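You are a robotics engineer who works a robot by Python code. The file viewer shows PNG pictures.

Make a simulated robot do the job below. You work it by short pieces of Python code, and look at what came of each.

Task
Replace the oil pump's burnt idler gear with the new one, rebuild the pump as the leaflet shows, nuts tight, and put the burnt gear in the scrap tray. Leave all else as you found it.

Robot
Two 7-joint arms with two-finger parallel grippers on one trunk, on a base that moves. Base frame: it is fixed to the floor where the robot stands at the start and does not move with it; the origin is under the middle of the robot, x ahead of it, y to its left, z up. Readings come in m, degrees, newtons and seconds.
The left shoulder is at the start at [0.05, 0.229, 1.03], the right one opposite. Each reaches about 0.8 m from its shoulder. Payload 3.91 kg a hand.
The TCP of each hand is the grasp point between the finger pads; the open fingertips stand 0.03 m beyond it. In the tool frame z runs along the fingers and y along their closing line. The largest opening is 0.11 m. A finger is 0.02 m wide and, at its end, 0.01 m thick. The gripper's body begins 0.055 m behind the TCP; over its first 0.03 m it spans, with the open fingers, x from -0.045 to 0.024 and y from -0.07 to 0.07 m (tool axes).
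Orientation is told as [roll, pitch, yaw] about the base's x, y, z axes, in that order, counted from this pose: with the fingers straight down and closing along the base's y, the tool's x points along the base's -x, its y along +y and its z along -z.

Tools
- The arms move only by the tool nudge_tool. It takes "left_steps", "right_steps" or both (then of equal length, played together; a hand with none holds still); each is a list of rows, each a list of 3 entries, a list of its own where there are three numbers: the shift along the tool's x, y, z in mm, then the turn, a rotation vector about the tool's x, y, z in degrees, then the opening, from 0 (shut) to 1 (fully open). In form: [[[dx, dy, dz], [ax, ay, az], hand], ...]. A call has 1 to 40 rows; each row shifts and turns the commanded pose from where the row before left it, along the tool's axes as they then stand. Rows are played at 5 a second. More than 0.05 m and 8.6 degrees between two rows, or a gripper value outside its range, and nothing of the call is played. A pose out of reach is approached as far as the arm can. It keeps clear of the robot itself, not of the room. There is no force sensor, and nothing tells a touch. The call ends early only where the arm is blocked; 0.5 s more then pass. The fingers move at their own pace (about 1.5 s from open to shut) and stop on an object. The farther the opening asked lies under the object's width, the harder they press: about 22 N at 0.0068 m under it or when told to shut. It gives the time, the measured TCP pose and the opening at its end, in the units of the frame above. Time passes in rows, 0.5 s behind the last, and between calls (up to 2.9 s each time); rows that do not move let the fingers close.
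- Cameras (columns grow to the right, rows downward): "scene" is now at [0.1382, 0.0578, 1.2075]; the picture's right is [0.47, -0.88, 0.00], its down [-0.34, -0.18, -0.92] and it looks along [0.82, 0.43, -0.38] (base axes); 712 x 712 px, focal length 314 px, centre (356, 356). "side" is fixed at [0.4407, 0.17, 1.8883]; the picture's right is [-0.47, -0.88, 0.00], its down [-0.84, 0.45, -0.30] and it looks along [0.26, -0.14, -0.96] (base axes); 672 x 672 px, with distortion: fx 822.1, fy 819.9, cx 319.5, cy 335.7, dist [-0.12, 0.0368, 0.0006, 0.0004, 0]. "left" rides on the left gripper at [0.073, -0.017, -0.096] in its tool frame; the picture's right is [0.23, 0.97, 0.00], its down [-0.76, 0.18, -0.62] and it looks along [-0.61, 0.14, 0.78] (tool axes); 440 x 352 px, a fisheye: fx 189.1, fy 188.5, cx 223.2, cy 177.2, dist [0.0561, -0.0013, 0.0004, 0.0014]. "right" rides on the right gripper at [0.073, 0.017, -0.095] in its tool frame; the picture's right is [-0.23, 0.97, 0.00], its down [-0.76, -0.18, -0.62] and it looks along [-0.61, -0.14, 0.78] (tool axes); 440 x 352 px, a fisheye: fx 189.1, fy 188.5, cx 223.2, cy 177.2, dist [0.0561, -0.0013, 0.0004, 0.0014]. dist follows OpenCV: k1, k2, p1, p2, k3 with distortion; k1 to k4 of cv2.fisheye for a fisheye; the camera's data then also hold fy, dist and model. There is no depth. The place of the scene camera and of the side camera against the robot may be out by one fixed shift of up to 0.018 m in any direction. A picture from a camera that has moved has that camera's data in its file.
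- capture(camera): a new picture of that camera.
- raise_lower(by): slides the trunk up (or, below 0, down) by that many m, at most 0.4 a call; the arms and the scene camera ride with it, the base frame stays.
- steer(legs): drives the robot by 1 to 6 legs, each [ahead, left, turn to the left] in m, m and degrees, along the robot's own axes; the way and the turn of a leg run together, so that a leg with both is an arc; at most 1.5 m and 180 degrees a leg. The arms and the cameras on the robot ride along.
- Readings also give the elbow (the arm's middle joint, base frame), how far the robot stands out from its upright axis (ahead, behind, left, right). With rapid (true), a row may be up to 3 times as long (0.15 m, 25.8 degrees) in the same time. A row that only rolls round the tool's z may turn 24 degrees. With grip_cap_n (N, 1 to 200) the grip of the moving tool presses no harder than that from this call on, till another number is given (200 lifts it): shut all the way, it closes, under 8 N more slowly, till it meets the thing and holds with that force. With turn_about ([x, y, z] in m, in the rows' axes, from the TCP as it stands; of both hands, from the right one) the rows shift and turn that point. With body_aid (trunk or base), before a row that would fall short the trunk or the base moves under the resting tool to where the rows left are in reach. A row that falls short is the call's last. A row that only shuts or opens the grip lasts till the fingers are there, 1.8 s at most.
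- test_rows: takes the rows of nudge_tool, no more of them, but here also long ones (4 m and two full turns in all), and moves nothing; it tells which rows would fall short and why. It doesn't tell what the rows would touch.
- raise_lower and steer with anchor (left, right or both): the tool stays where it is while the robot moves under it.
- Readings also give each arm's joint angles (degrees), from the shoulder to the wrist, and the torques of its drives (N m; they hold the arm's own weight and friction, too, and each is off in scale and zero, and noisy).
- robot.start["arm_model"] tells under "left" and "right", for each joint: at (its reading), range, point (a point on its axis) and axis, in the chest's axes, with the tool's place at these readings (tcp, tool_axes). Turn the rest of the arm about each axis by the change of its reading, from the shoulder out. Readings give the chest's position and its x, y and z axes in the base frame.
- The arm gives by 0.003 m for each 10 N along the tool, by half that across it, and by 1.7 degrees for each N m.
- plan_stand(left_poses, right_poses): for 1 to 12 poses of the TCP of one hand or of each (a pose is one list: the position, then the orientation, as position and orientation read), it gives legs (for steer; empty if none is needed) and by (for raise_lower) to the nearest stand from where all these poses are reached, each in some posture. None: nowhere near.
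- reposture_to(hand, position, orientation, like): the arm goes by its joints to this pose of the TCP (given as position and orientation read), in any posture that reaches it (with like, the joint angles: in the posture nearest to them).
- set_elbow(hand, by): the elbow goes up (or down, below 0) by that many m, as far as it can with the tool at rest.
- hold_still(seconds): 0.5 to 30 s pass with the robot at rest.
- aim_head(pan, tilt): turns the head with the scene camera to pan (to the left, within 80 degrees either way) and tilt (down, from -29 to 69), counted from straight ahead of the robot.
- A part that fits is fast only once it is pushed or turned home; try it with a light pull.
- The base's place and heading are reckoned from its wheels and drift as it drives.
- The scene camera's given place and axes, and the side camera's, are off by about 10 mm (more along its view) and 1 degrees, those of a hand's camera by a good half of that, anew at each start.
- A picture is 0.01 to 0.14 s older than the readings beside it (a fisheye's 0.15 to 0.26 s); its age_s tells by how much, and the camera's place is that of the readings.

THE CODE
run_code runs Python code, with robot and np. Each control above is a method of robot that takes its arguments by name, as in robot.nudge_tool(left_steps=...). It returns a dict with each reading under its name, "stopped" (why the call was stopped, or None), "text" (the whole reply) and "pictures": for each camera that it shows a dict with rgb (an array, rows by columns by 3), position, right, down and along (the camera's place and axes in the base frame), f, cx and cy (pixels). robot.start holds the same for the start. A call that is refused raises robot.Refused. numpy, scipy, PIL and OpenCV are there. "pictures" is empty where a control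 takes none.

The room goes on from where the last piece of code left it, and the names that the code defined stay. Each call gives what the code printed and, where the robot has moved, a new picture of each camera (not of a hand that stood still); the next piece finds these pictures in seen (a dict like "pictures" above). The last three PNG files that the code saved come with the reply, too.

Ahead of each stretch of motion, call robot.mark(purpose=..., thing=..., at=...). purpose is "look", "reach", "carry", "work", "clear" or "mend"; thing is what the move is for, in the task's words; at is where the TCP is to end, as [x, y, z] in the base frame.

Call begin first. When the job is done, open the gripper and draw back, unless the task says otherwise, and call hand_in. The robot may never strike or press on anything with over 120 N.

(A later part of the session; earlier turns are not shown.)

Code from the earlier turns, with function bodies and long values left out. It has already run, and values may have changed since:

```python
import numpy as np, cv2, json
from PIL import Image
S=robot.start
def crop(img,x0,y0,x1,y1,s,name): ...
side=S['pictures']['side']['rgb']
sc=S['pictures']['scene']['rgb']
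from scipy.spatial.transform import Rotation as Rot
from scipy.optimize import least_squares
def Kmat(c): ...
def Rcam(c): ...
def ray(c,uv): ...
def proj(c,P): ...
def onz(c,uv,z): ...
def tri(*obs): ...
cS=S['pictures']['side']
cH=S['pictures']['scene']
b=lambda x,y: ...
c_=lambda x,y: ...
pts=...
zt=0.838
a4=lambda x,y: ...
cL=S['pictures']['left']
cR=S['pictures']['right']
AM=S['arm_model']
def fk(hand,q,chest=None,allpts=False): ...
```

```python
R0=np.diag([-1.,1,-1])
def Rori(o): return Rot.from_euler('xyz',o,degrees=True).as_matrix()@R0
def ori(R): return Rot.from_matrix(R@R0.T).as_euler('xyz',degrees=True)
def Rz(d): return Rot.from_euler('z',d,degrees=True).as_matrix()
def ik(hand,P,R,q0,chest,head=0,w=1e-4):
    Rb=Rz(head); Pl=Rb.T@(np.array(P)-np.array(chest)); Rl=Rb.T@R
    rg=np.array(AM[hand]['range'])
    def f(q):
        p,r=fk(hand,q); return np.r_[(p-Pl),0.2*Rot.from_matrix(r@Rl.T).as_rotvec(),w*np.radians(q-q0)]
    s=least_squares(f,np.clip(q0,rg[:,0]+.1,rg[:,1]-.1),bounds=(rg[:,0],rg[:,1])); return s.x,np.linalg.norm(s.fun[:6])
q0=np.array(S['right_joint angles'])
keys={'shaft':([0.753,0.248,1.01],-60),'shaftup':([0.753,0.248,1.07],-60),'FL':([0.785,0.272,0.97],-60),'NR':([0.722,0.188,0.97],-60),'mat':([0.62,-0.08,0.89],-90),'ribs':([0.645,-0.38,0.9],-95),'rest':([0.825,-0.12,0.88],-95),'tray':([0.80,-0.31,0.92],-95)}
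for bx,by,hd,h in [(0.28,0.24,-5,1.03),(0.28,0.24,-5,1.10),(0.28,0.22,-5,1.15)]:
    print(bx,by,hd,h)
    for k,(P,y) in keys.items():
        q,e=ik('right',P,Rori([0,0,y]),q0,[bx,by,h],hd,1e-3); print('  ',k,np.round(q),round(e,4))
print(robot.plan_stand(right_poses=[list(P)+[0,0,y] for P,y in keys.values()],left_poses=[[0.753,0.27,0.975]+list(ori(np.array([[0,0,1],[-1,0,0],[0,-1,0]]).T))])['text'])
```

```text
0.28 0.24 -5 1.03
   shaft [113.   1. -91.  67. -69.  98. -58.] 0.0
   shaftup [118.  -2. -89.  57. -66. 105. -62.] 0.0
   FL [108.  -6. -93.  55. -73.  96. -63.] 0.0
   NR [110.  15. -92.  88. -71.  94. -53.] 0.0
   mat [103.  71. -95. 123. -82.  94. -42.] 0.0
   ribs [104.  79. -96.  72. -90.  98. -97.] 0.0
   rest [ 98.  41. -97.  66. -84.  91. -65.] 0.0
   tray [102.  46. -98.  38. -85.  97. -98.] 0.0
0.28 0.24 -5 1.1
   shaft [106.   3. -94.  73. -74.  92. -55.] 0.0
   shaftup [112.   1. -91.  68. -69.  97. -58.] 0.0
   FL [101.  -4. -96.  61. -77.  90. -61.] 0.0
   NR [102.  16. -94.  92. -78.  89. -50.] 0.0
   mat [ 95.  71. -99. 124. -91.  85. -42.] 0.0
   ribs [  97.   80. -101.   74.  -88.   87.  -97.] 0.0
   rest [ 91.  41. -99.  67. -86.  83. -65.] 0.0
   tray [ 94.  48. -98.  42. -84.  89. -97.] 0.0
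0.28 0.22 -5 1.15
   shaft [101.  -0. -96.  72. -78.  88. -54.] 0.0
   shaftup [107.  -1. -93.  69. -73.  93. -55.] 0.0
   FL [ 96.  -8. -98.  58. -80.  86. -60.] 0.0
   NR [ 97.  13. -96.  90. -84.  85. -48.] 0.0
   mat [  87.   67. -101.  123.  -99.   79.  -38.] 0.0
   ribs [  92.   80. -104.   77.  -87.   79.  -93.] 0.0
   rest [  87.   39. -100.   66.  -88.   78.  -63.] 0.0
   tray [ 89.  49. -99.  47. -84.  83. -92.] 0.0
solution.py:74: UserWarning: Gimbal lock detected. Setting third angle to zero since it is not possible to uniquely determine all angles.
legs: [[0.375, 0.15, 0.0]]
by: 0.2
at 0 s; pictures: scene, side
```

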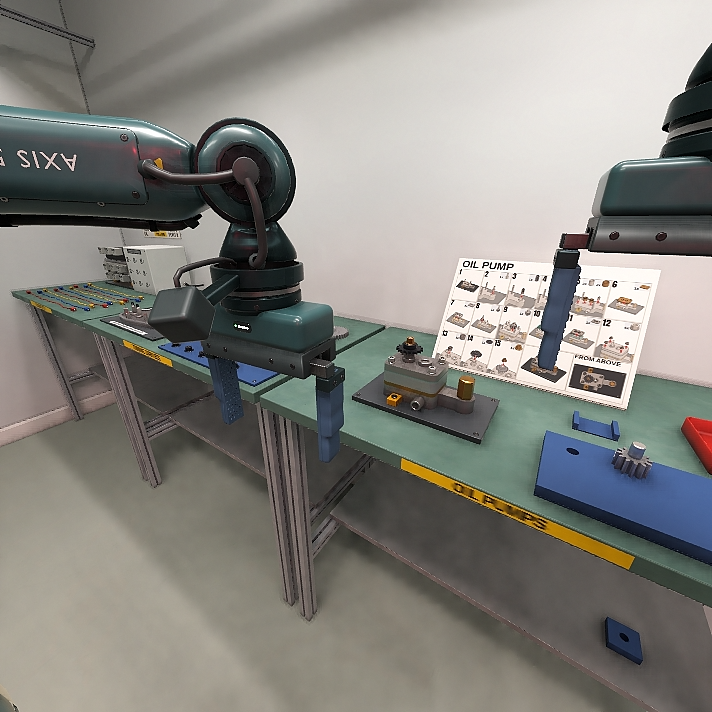

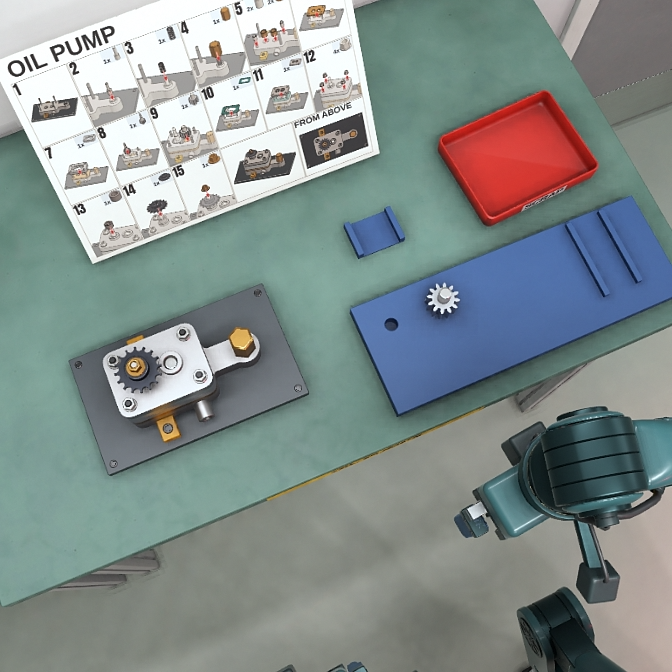

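```python
LOG=[]; PICS=[]
def keep(r,tag=''):
    global last
    last=r
    LOG.append((tag,{k:v for k,v in r.items() if k!='pictures'}))
    for k,v in r.get('pictures',{}).items(): PICS.append(dict(tag=tag,cam=k,c=v,r={a:b for a,b in r.items() if a!='pictures'}))
    return r
keep(S,'start')
robot.mark(purpose='reach',thing='oil pump',at=[0.71,0.195,1.21])
r=keep(robot.raise_lower(by=0.07),'raise')
r=keep(robot.steer(legs=[[0.30,0.26,-5]]),'drive'); print(r['text'])
r=keep(robot.aim_head(pan=-12,tilt=42),'head'); print(r['text'])
```

```text
time_s: 4.5
left_position: [0.6783, 0.4619, 1.121]
left_orientation: [0.0, 0.0, -4.5]
left_gripper_width: 0.1098
left_joint angles: [-14.8, 132.3, 41.1, 115.9, -45.0, 88.0, -133.8]
left_joint torques: [9.11, 6.72, 2.93, -3.84, -0.05, -0.12, -0.07]
left_elbow: [0.4785, 0.6841, 1.305]
right_position: [0.7321, 0.185, 1.2125]
right_orientation: [0.1, 0.0, -4.7]
right_gripper_width: 0.1099
right_joint angles: [122.1, 12.3, -78.1, 73.0, -62.9, 115.1, -109.7]
right_joint torques: [8.77, 1.98, 4.51, -1.51, 0.03, 0.06, 0.01]
right_elbow: [0.6031, -0.052, 1.2663]
trunk travel left (down, up): [-0.32, 0.183]
robot x, y, heading: [0.3199, 0.2444, -4.3]
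stands out: [0.46, 0.295, 0.523, 0.343]
chest position: [0.3207, 0.248, 1.0999]
chest axes: [[0.9968, -0.0794, 0.0], [0.0794, 0.9968, -0.0002], [0.0, 0.0002, 1.0]]
head pan, tilt: [27.9, 22.4]
time_s: 6.0
left_position: [0.6787, 0.462, 1.1211]
left_orientation: [0.0, 0.0, -4.6]
left_gripper_width: 0.1098
left_joint angles: [-14.8, 132.3, 41.1, 115.9, -45.0, 88.0, -133.8]
left_joint torques: [8.54, 6.56, 2.98, -3.98, -0.01, -0.08, -0.06]
left_elbow: [0.4785, 0.6841, 1.305]
right_position: [0.7325, 0.1849, 1.2125]
right_orientation: [0.1, 0.0, -4.7]
right_gripper_width: 0.1099
right_joint angles: [122.1, 12.3, -78.1, 73.0, -62.9, 115.1, -109.7]
right_joint torques: [8.79, 1.58, 4.63, -1.82, 0.05, 0.05, 0.0]
right_elbow: [0.6067, -0.0506, 1.2654]
trunk travel left (down, up): [-0.32, 0.183]
robot x, y, heading: [0.3203, 0.2446, -4.3]
stands out: [0.46, 0.295, 0.523, 0.343]
chest position: [0.3211, 0.248, 1.0999]
chest axes: [[0.9968, -0.0795, 0.0], [0.0795, 0.9968, 0.0], [0.0, 0.0, 1.0]]
head pan, tilt: [-12.0, 41.9]
at 6 s; pictures: scene, right, left, side
```

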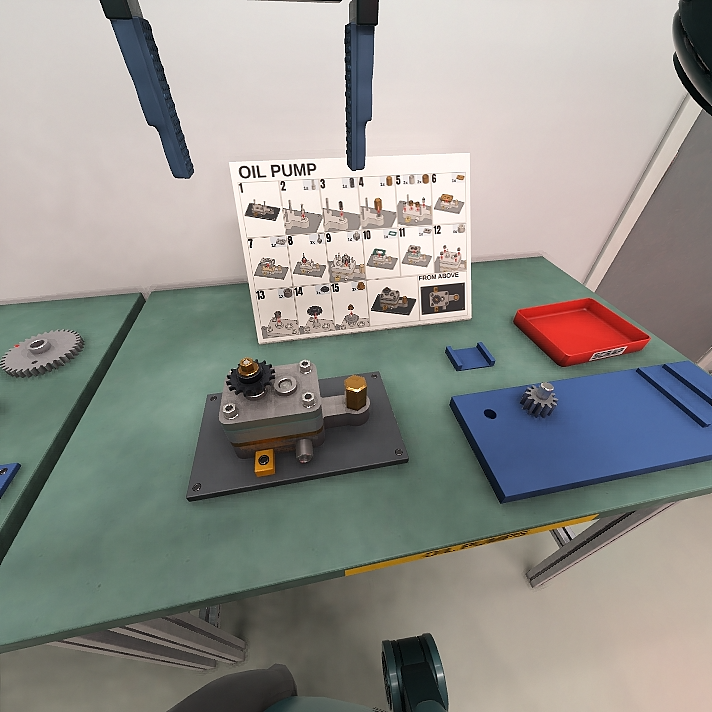

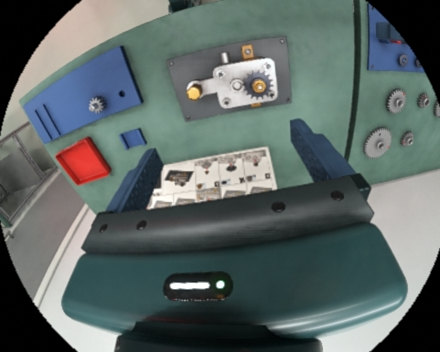

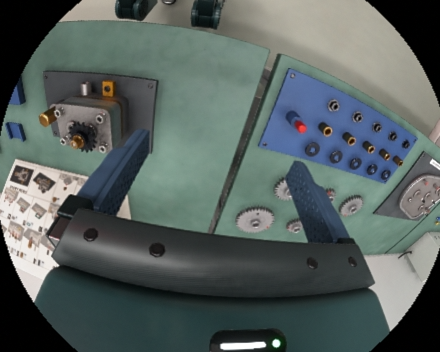

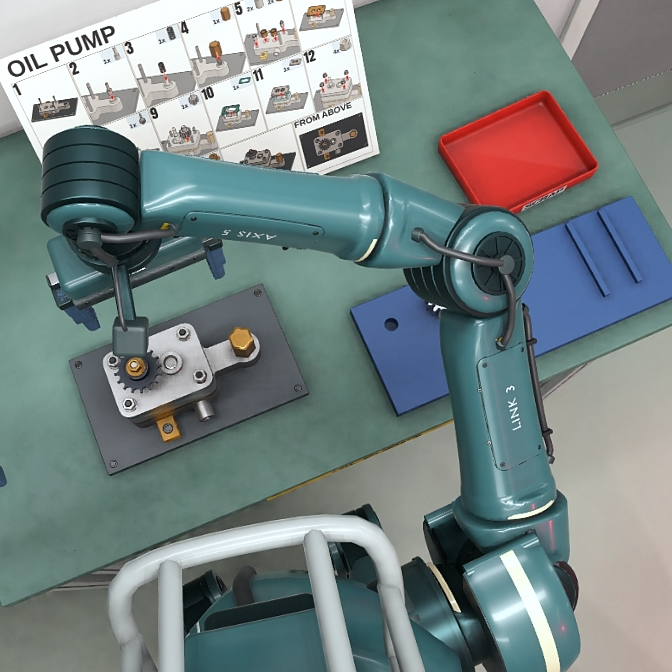

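```python
P1=dict(seen)
def keepseen(tag):
    for k,v in seen.items(): PICS.append(dict(tag=tag,cam=k,c=v,r={a:b for a,b in last.items() if a!='pictures'}))
keepseen('stand')
for k,v in seen.items(): print(k,{a:b for a,b in v.items() if a!='rgb'})
def zoom(c,x0,y0,x1,y1,s,name,pts=None,grid=10,gamma=1.0,lines=None):
    img=c['rgb'] if isinstance(c,dict) else c
    sub=img[y0:y1,x0:x1]
    if gamma!=1: sub=(255*(sub/255.)**gamma).astype(np.uint8)
    im=np.array(Image.fromarray(sub).resize((int((x1-x0)*s),int((y1-y0)*s)),Image.BICUBIC))
    if grid:
        for x in range((x0//grid+1)*grid,x1,grid):
            X=int((x-x0+0.5)*s); cv2.line(im,(X,0),(X,8),(255,255,0),1); cv2.putText(im,str(x),(X-14,22),0,0.42,(255,255,0),1)
        for y in range((y0//grid+1)*grid,y1,grid):
            Y=int((y-y0+0.5)*s); cv2.line(im,(0,Y),(8,Y),(255,255,0),1); cv2.putText(im,str(y),(10,Y+4),0,0.42,(255,255,0),1)
    if pts is not None:
        for p in pts:
            X=int(round((p[0]-x0+0.5)*s-0.5));Y=int(round((p[1]-y0+0.5)*s-0.5)); cv2.drawMarker(im,(X,Y),(255,0,0),cv2.MARKER_CROSS,9,1)
    if lines is not None:
        for L in lines:
            q=((np.array(L)-[x0,y0]+0.5)*s-0.5); cv2.polylines(im,[np.round(q*16).astype(np.int32)],False,(255,0,0),1,cv2.LINE_AA,4)
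    if name: Image.fromarray(im).save(name)
    return im
zoom(P1['scene'],180,340,420,510,6,'a.png')
zoom(P1['right'],155,25,305,130,9,'b.png')
zoom(P1['scene'],225,150,480,350,6,'c.png',grid=0)
```

```text
scene {'position': array([0.4537, 0.2144, 1.2376]), 'right': array([-0.2855, -0.9584,  0.    ]), 'down': array([-0.6406,  0.1908, -0.7438]), 'along': array([ 0.7128, -0.2124, -0.6684]), 'f': 313.8, 'cx': 356.0, 'cy': 356.0, 'age_s': 0.022}
right {'position': array([0.661 , 0.2083, 1.3072]), 'right': array([0.3046, 0.9525, 0.0011]), 'down': array([ 0.7446, -0.2389,  0.6233]), 'along': array([ 0.5939, -0.189 , -0.782 ]), 'f': 189.1, 'cx': 223.2, 'cy': 177.2, 'fy': 188.5, 'dist': array([ 0.0561, -0.0013,  0.0004,  0.0014]), 'model': 'fisheye', 'age_s': 0.22}
left {'position': array([0.6017, 0.4513, 1.216 ]), 'right': array([-0.1492,  0.9888, -0.0004]), 'down': array([0.7725, 0.1169, 0.6242]), 'along': array([ 0.6173,  0.0928, -0.7813]), 'f': 189.1, 'cx': 223.2, 'cy': 177.2, 'fy': 188.5, 'dist': array([ 0.0561, -0.0013,  0.0004,  0.0014]), 'model': 'fisheye', 'age_s': 0.177}
side {'position': array([0.4407, 0.17  , 1.8883]), 'right': array([-0.4708, -0.8823,  0.    ]), 'down': array([-0.8429,  0.4497, -0.2954]), 'along': array([ 0.2607, -0.1391, -0.9554]), 'f': 822.1, 'cx': 319.5, 'cy': 335.7, 'fy': 819.9, 'dist': array([-0.12  ,  0.0368,  0.0006,  0.0004,  0.    ]), 'model': 'radial', 'age_s': 0.093}
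at 6 s; pictures: a.png, b.png, c.png
```

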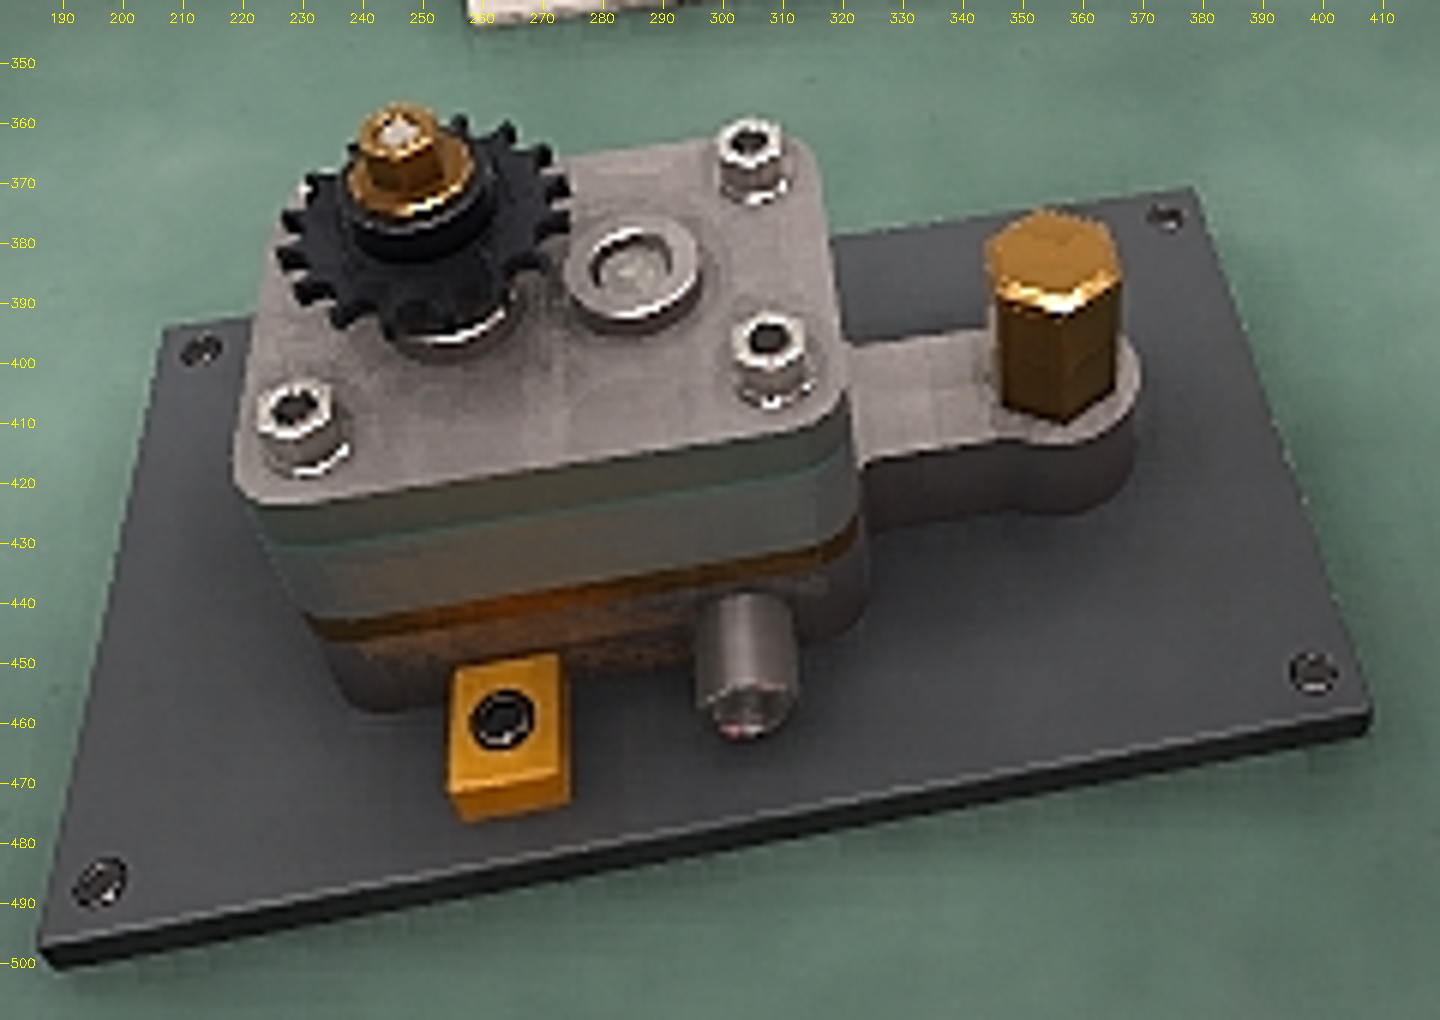

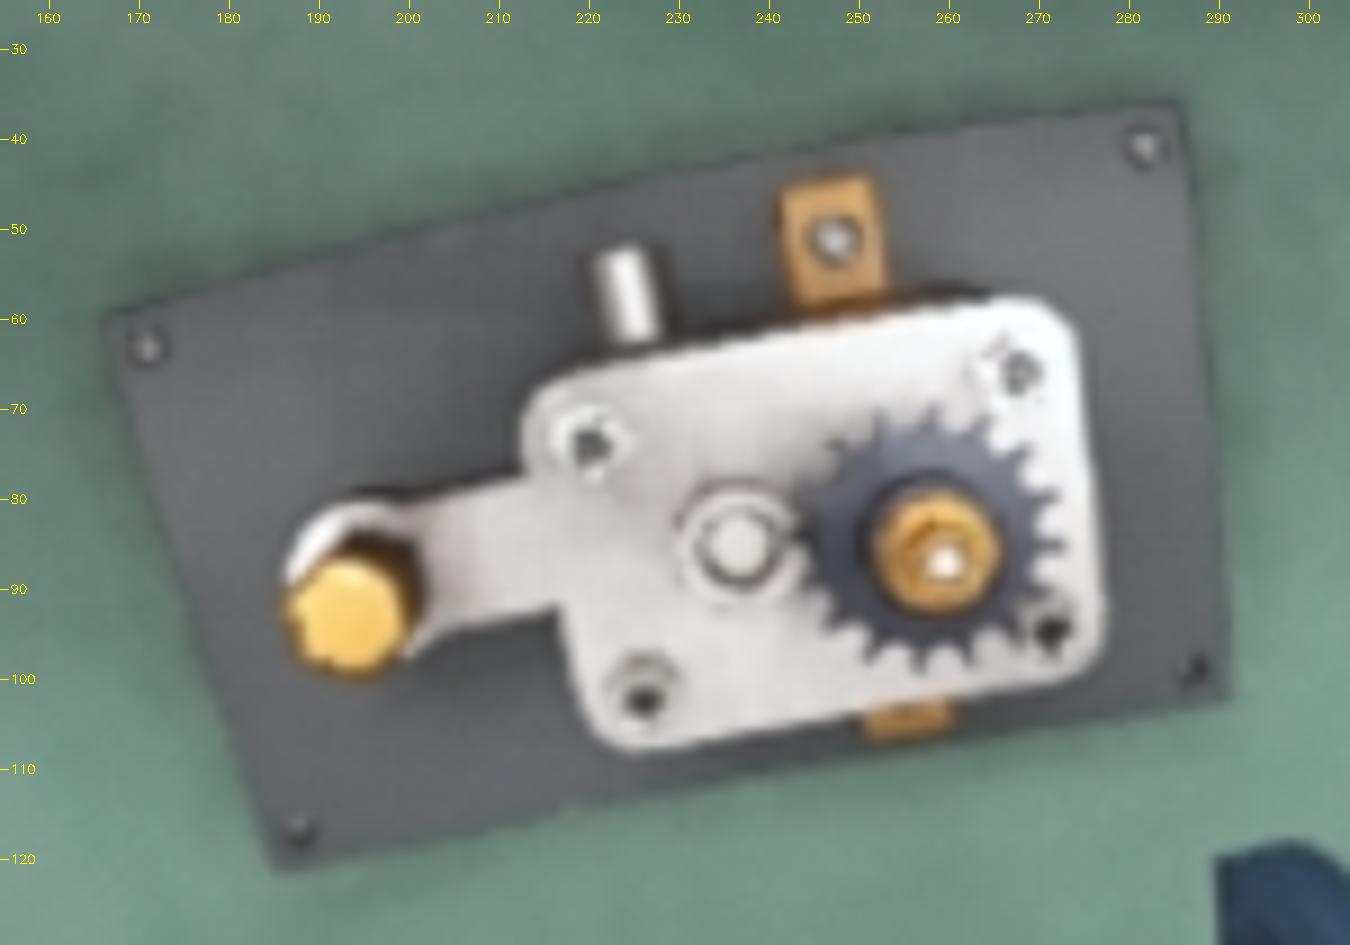

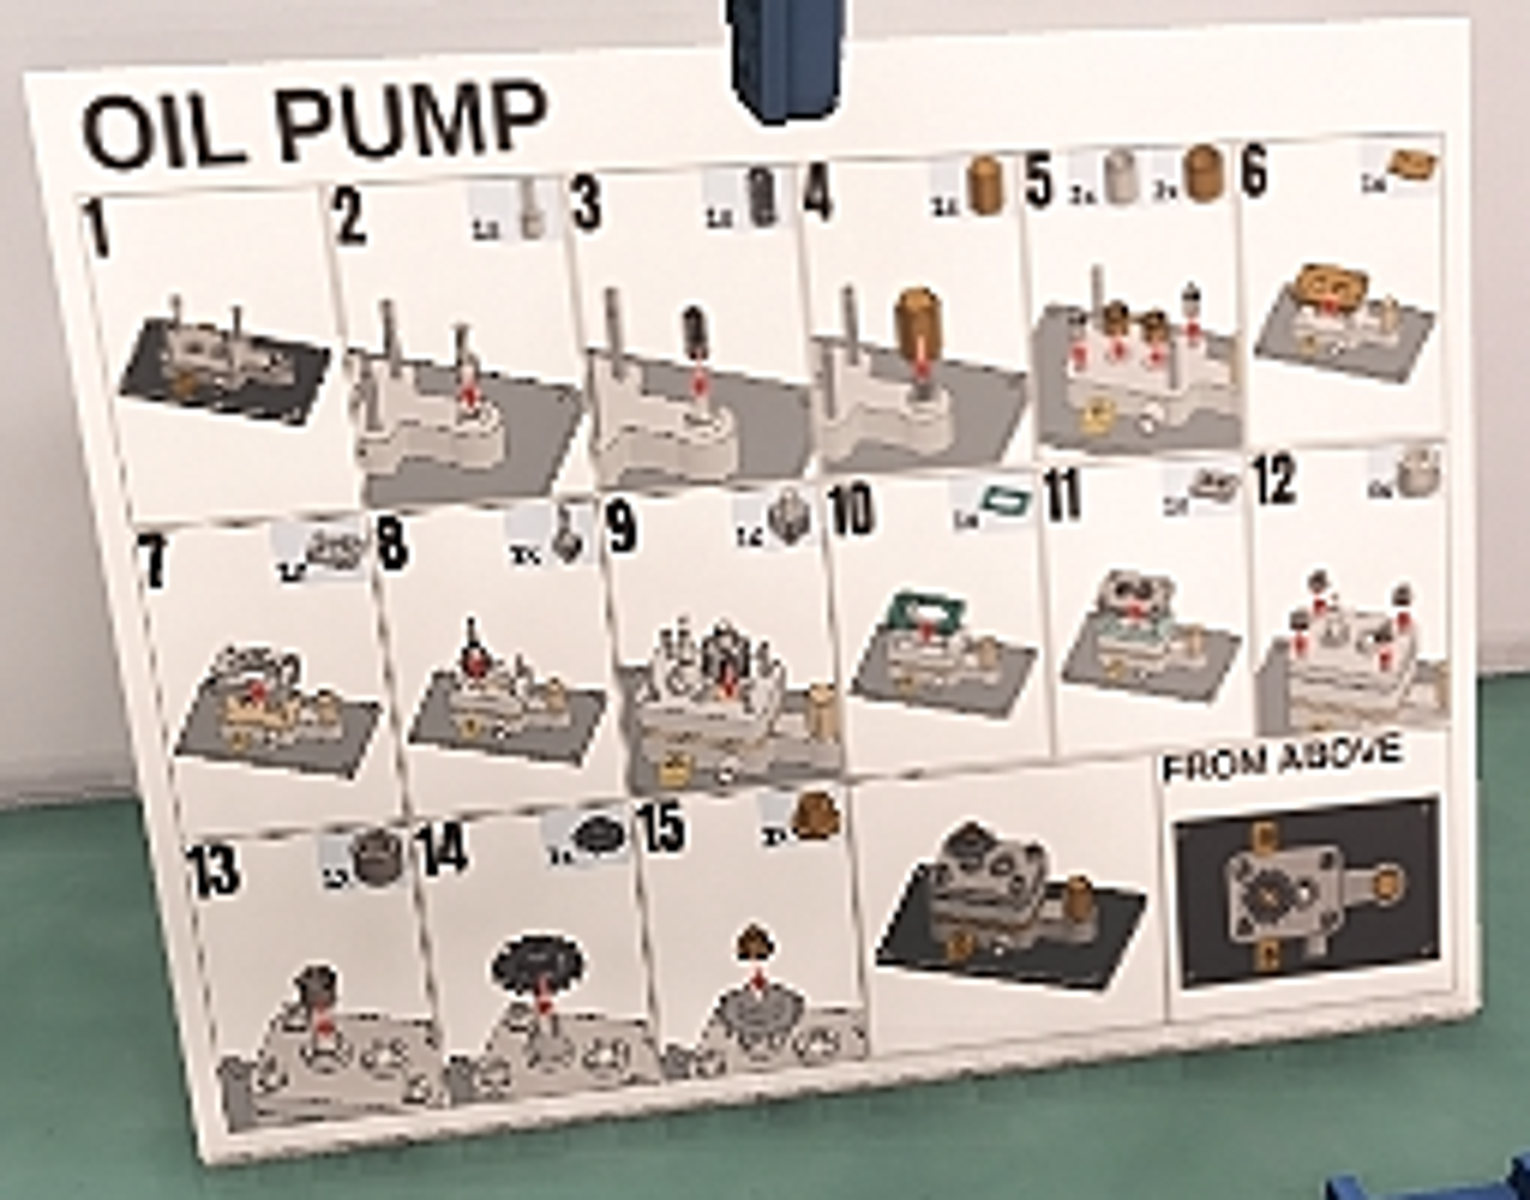

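```python
zoom(P1['left'],35,60,175,170,9,'a.png')
zoom(P1['right'],10,35,170,200,8,'b.png')
zoom(P1['scene'],435,285,712,515,5.5,'c.png')
```

```text
at 6 s; pictures: a.png, b.png, c.png
```

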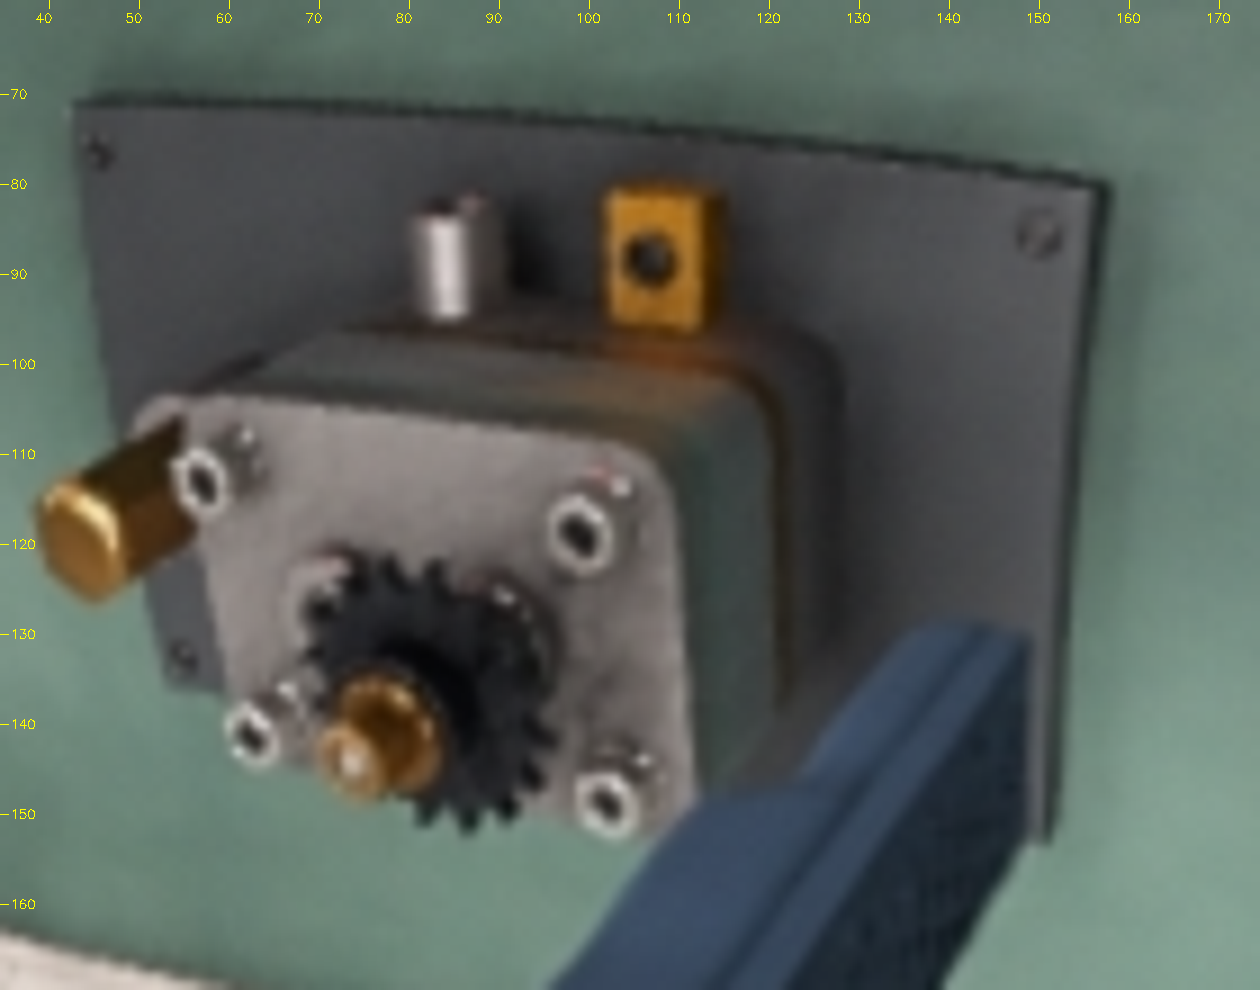

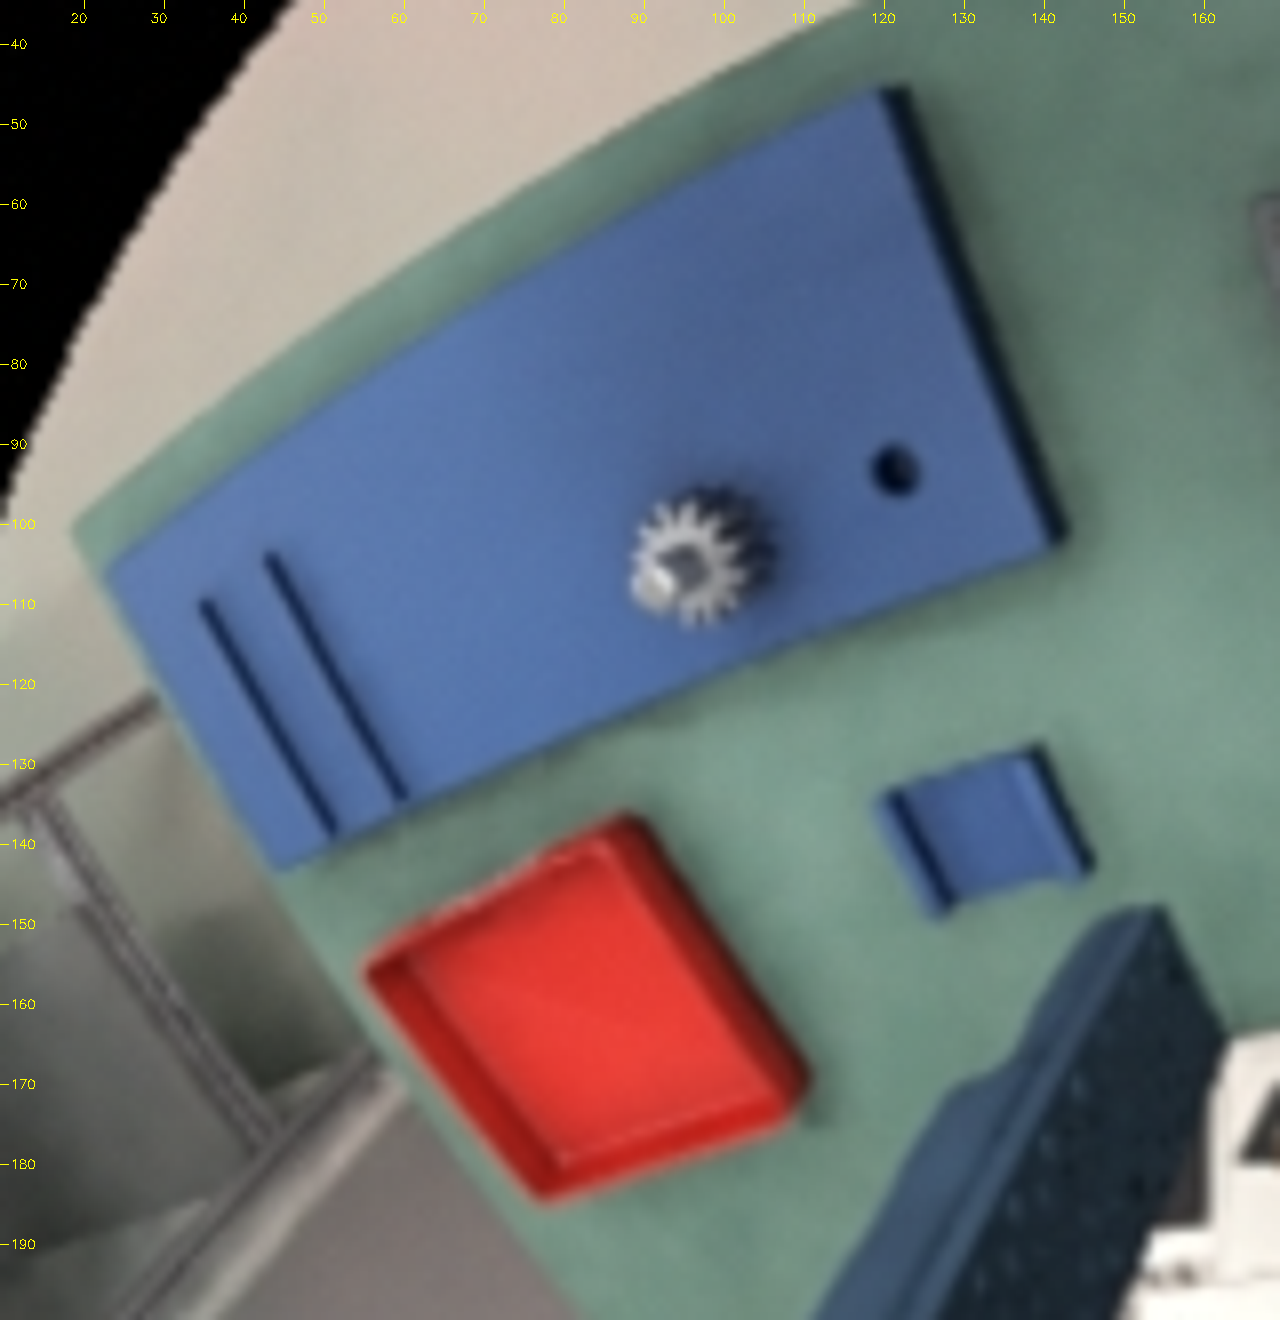

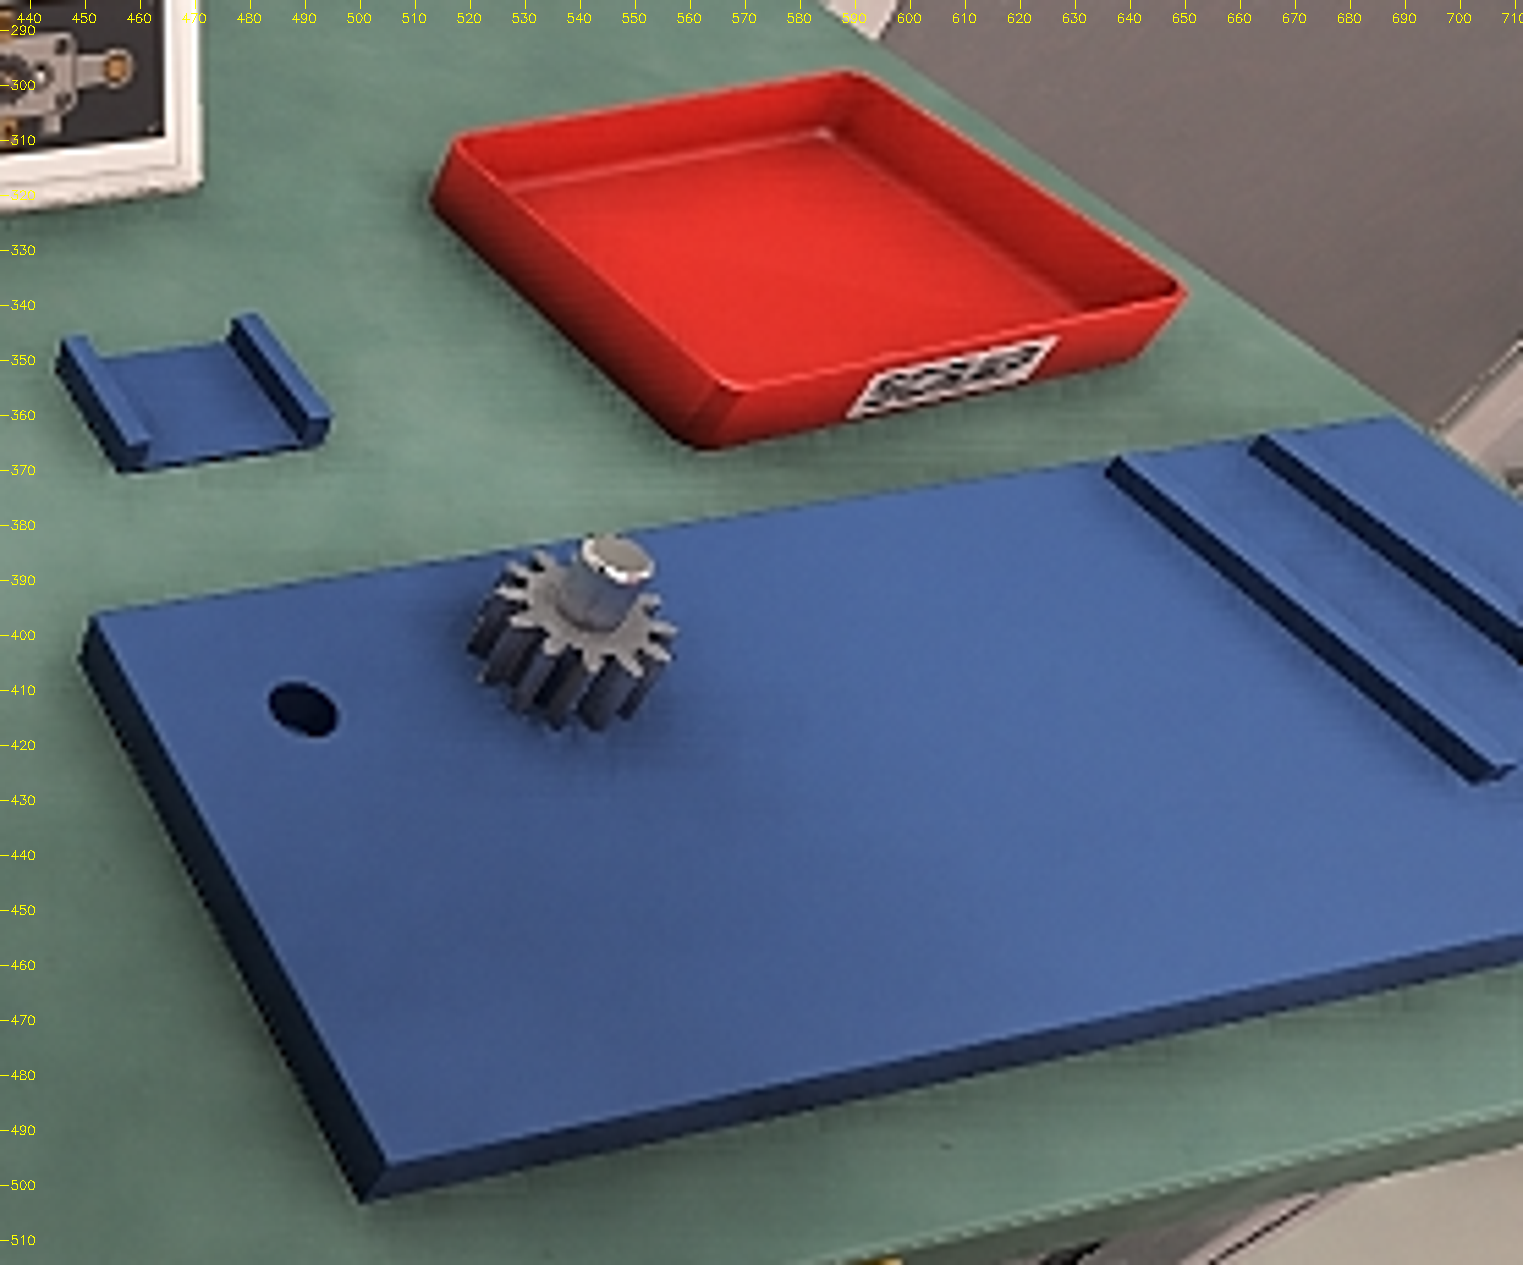

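```python
def tool_of(r,h): return np.array(r[h+'_position'],float),Rori(r[h+'_orientation'])
def finger_lines(P,R,w):
    L=[]
    for s in (-1,1):
        y0=s*w/2;y1=s*(w/2+0.01)
        for pts in ([(0.01,y0,.03),(-.01,y0,.03),(-.01,y1,.03),(.01,y1,.03),(.01,y0,.03)],[(0.01,y0,.03),(0.01,y0,0),(0.01,y0,-.03)],[(-0.01,y0,.03),(-0.01,y0,0),(-0.01,y0,-.03)],[(0.01,y1,.03),(0.01,y1,0.005)]):
            L.append(P+np.array(pts)@R.T)
    return L
P,R=tool_of(last,'right')
a=zoom(P1['right'],125,135,185,205,11,None,lines=[proj(P1['right'],l) for l in finger_lines(P,R,.11)],gamma=.7)
b_=zoom(P1['right'],280,105,340,175,11,None,lines=[proj(P1['right'],l) for l in finger_lines(P,R,.11)],gamma=.7)
Image.fromarray(np.hstack([a,b_])).save('a.png')
a=zoom(P1['scene'],145,115,205,190,11,None,lines=[proj(P1['scene'],l) for l in finger_lines(P,R,.11)],gamma=.7)
b_=zoom(P1['scene'],325,115,385,190,11,None,lines=[proj(P1['scene'],l) for l in finger_lines(P,R,.11)],gamma=.7)
Image.fromarray(np.hstack([a,b_])).save('b.png')
zoom(P1['side'],35,220,245,345,7,'c.png',lines=[proj(P1['side'],l) for l in finger_lines(P,R,.11)],gamma=.8)
```

```text
at 6 s; pictures: a.png, b.png, c.png
```

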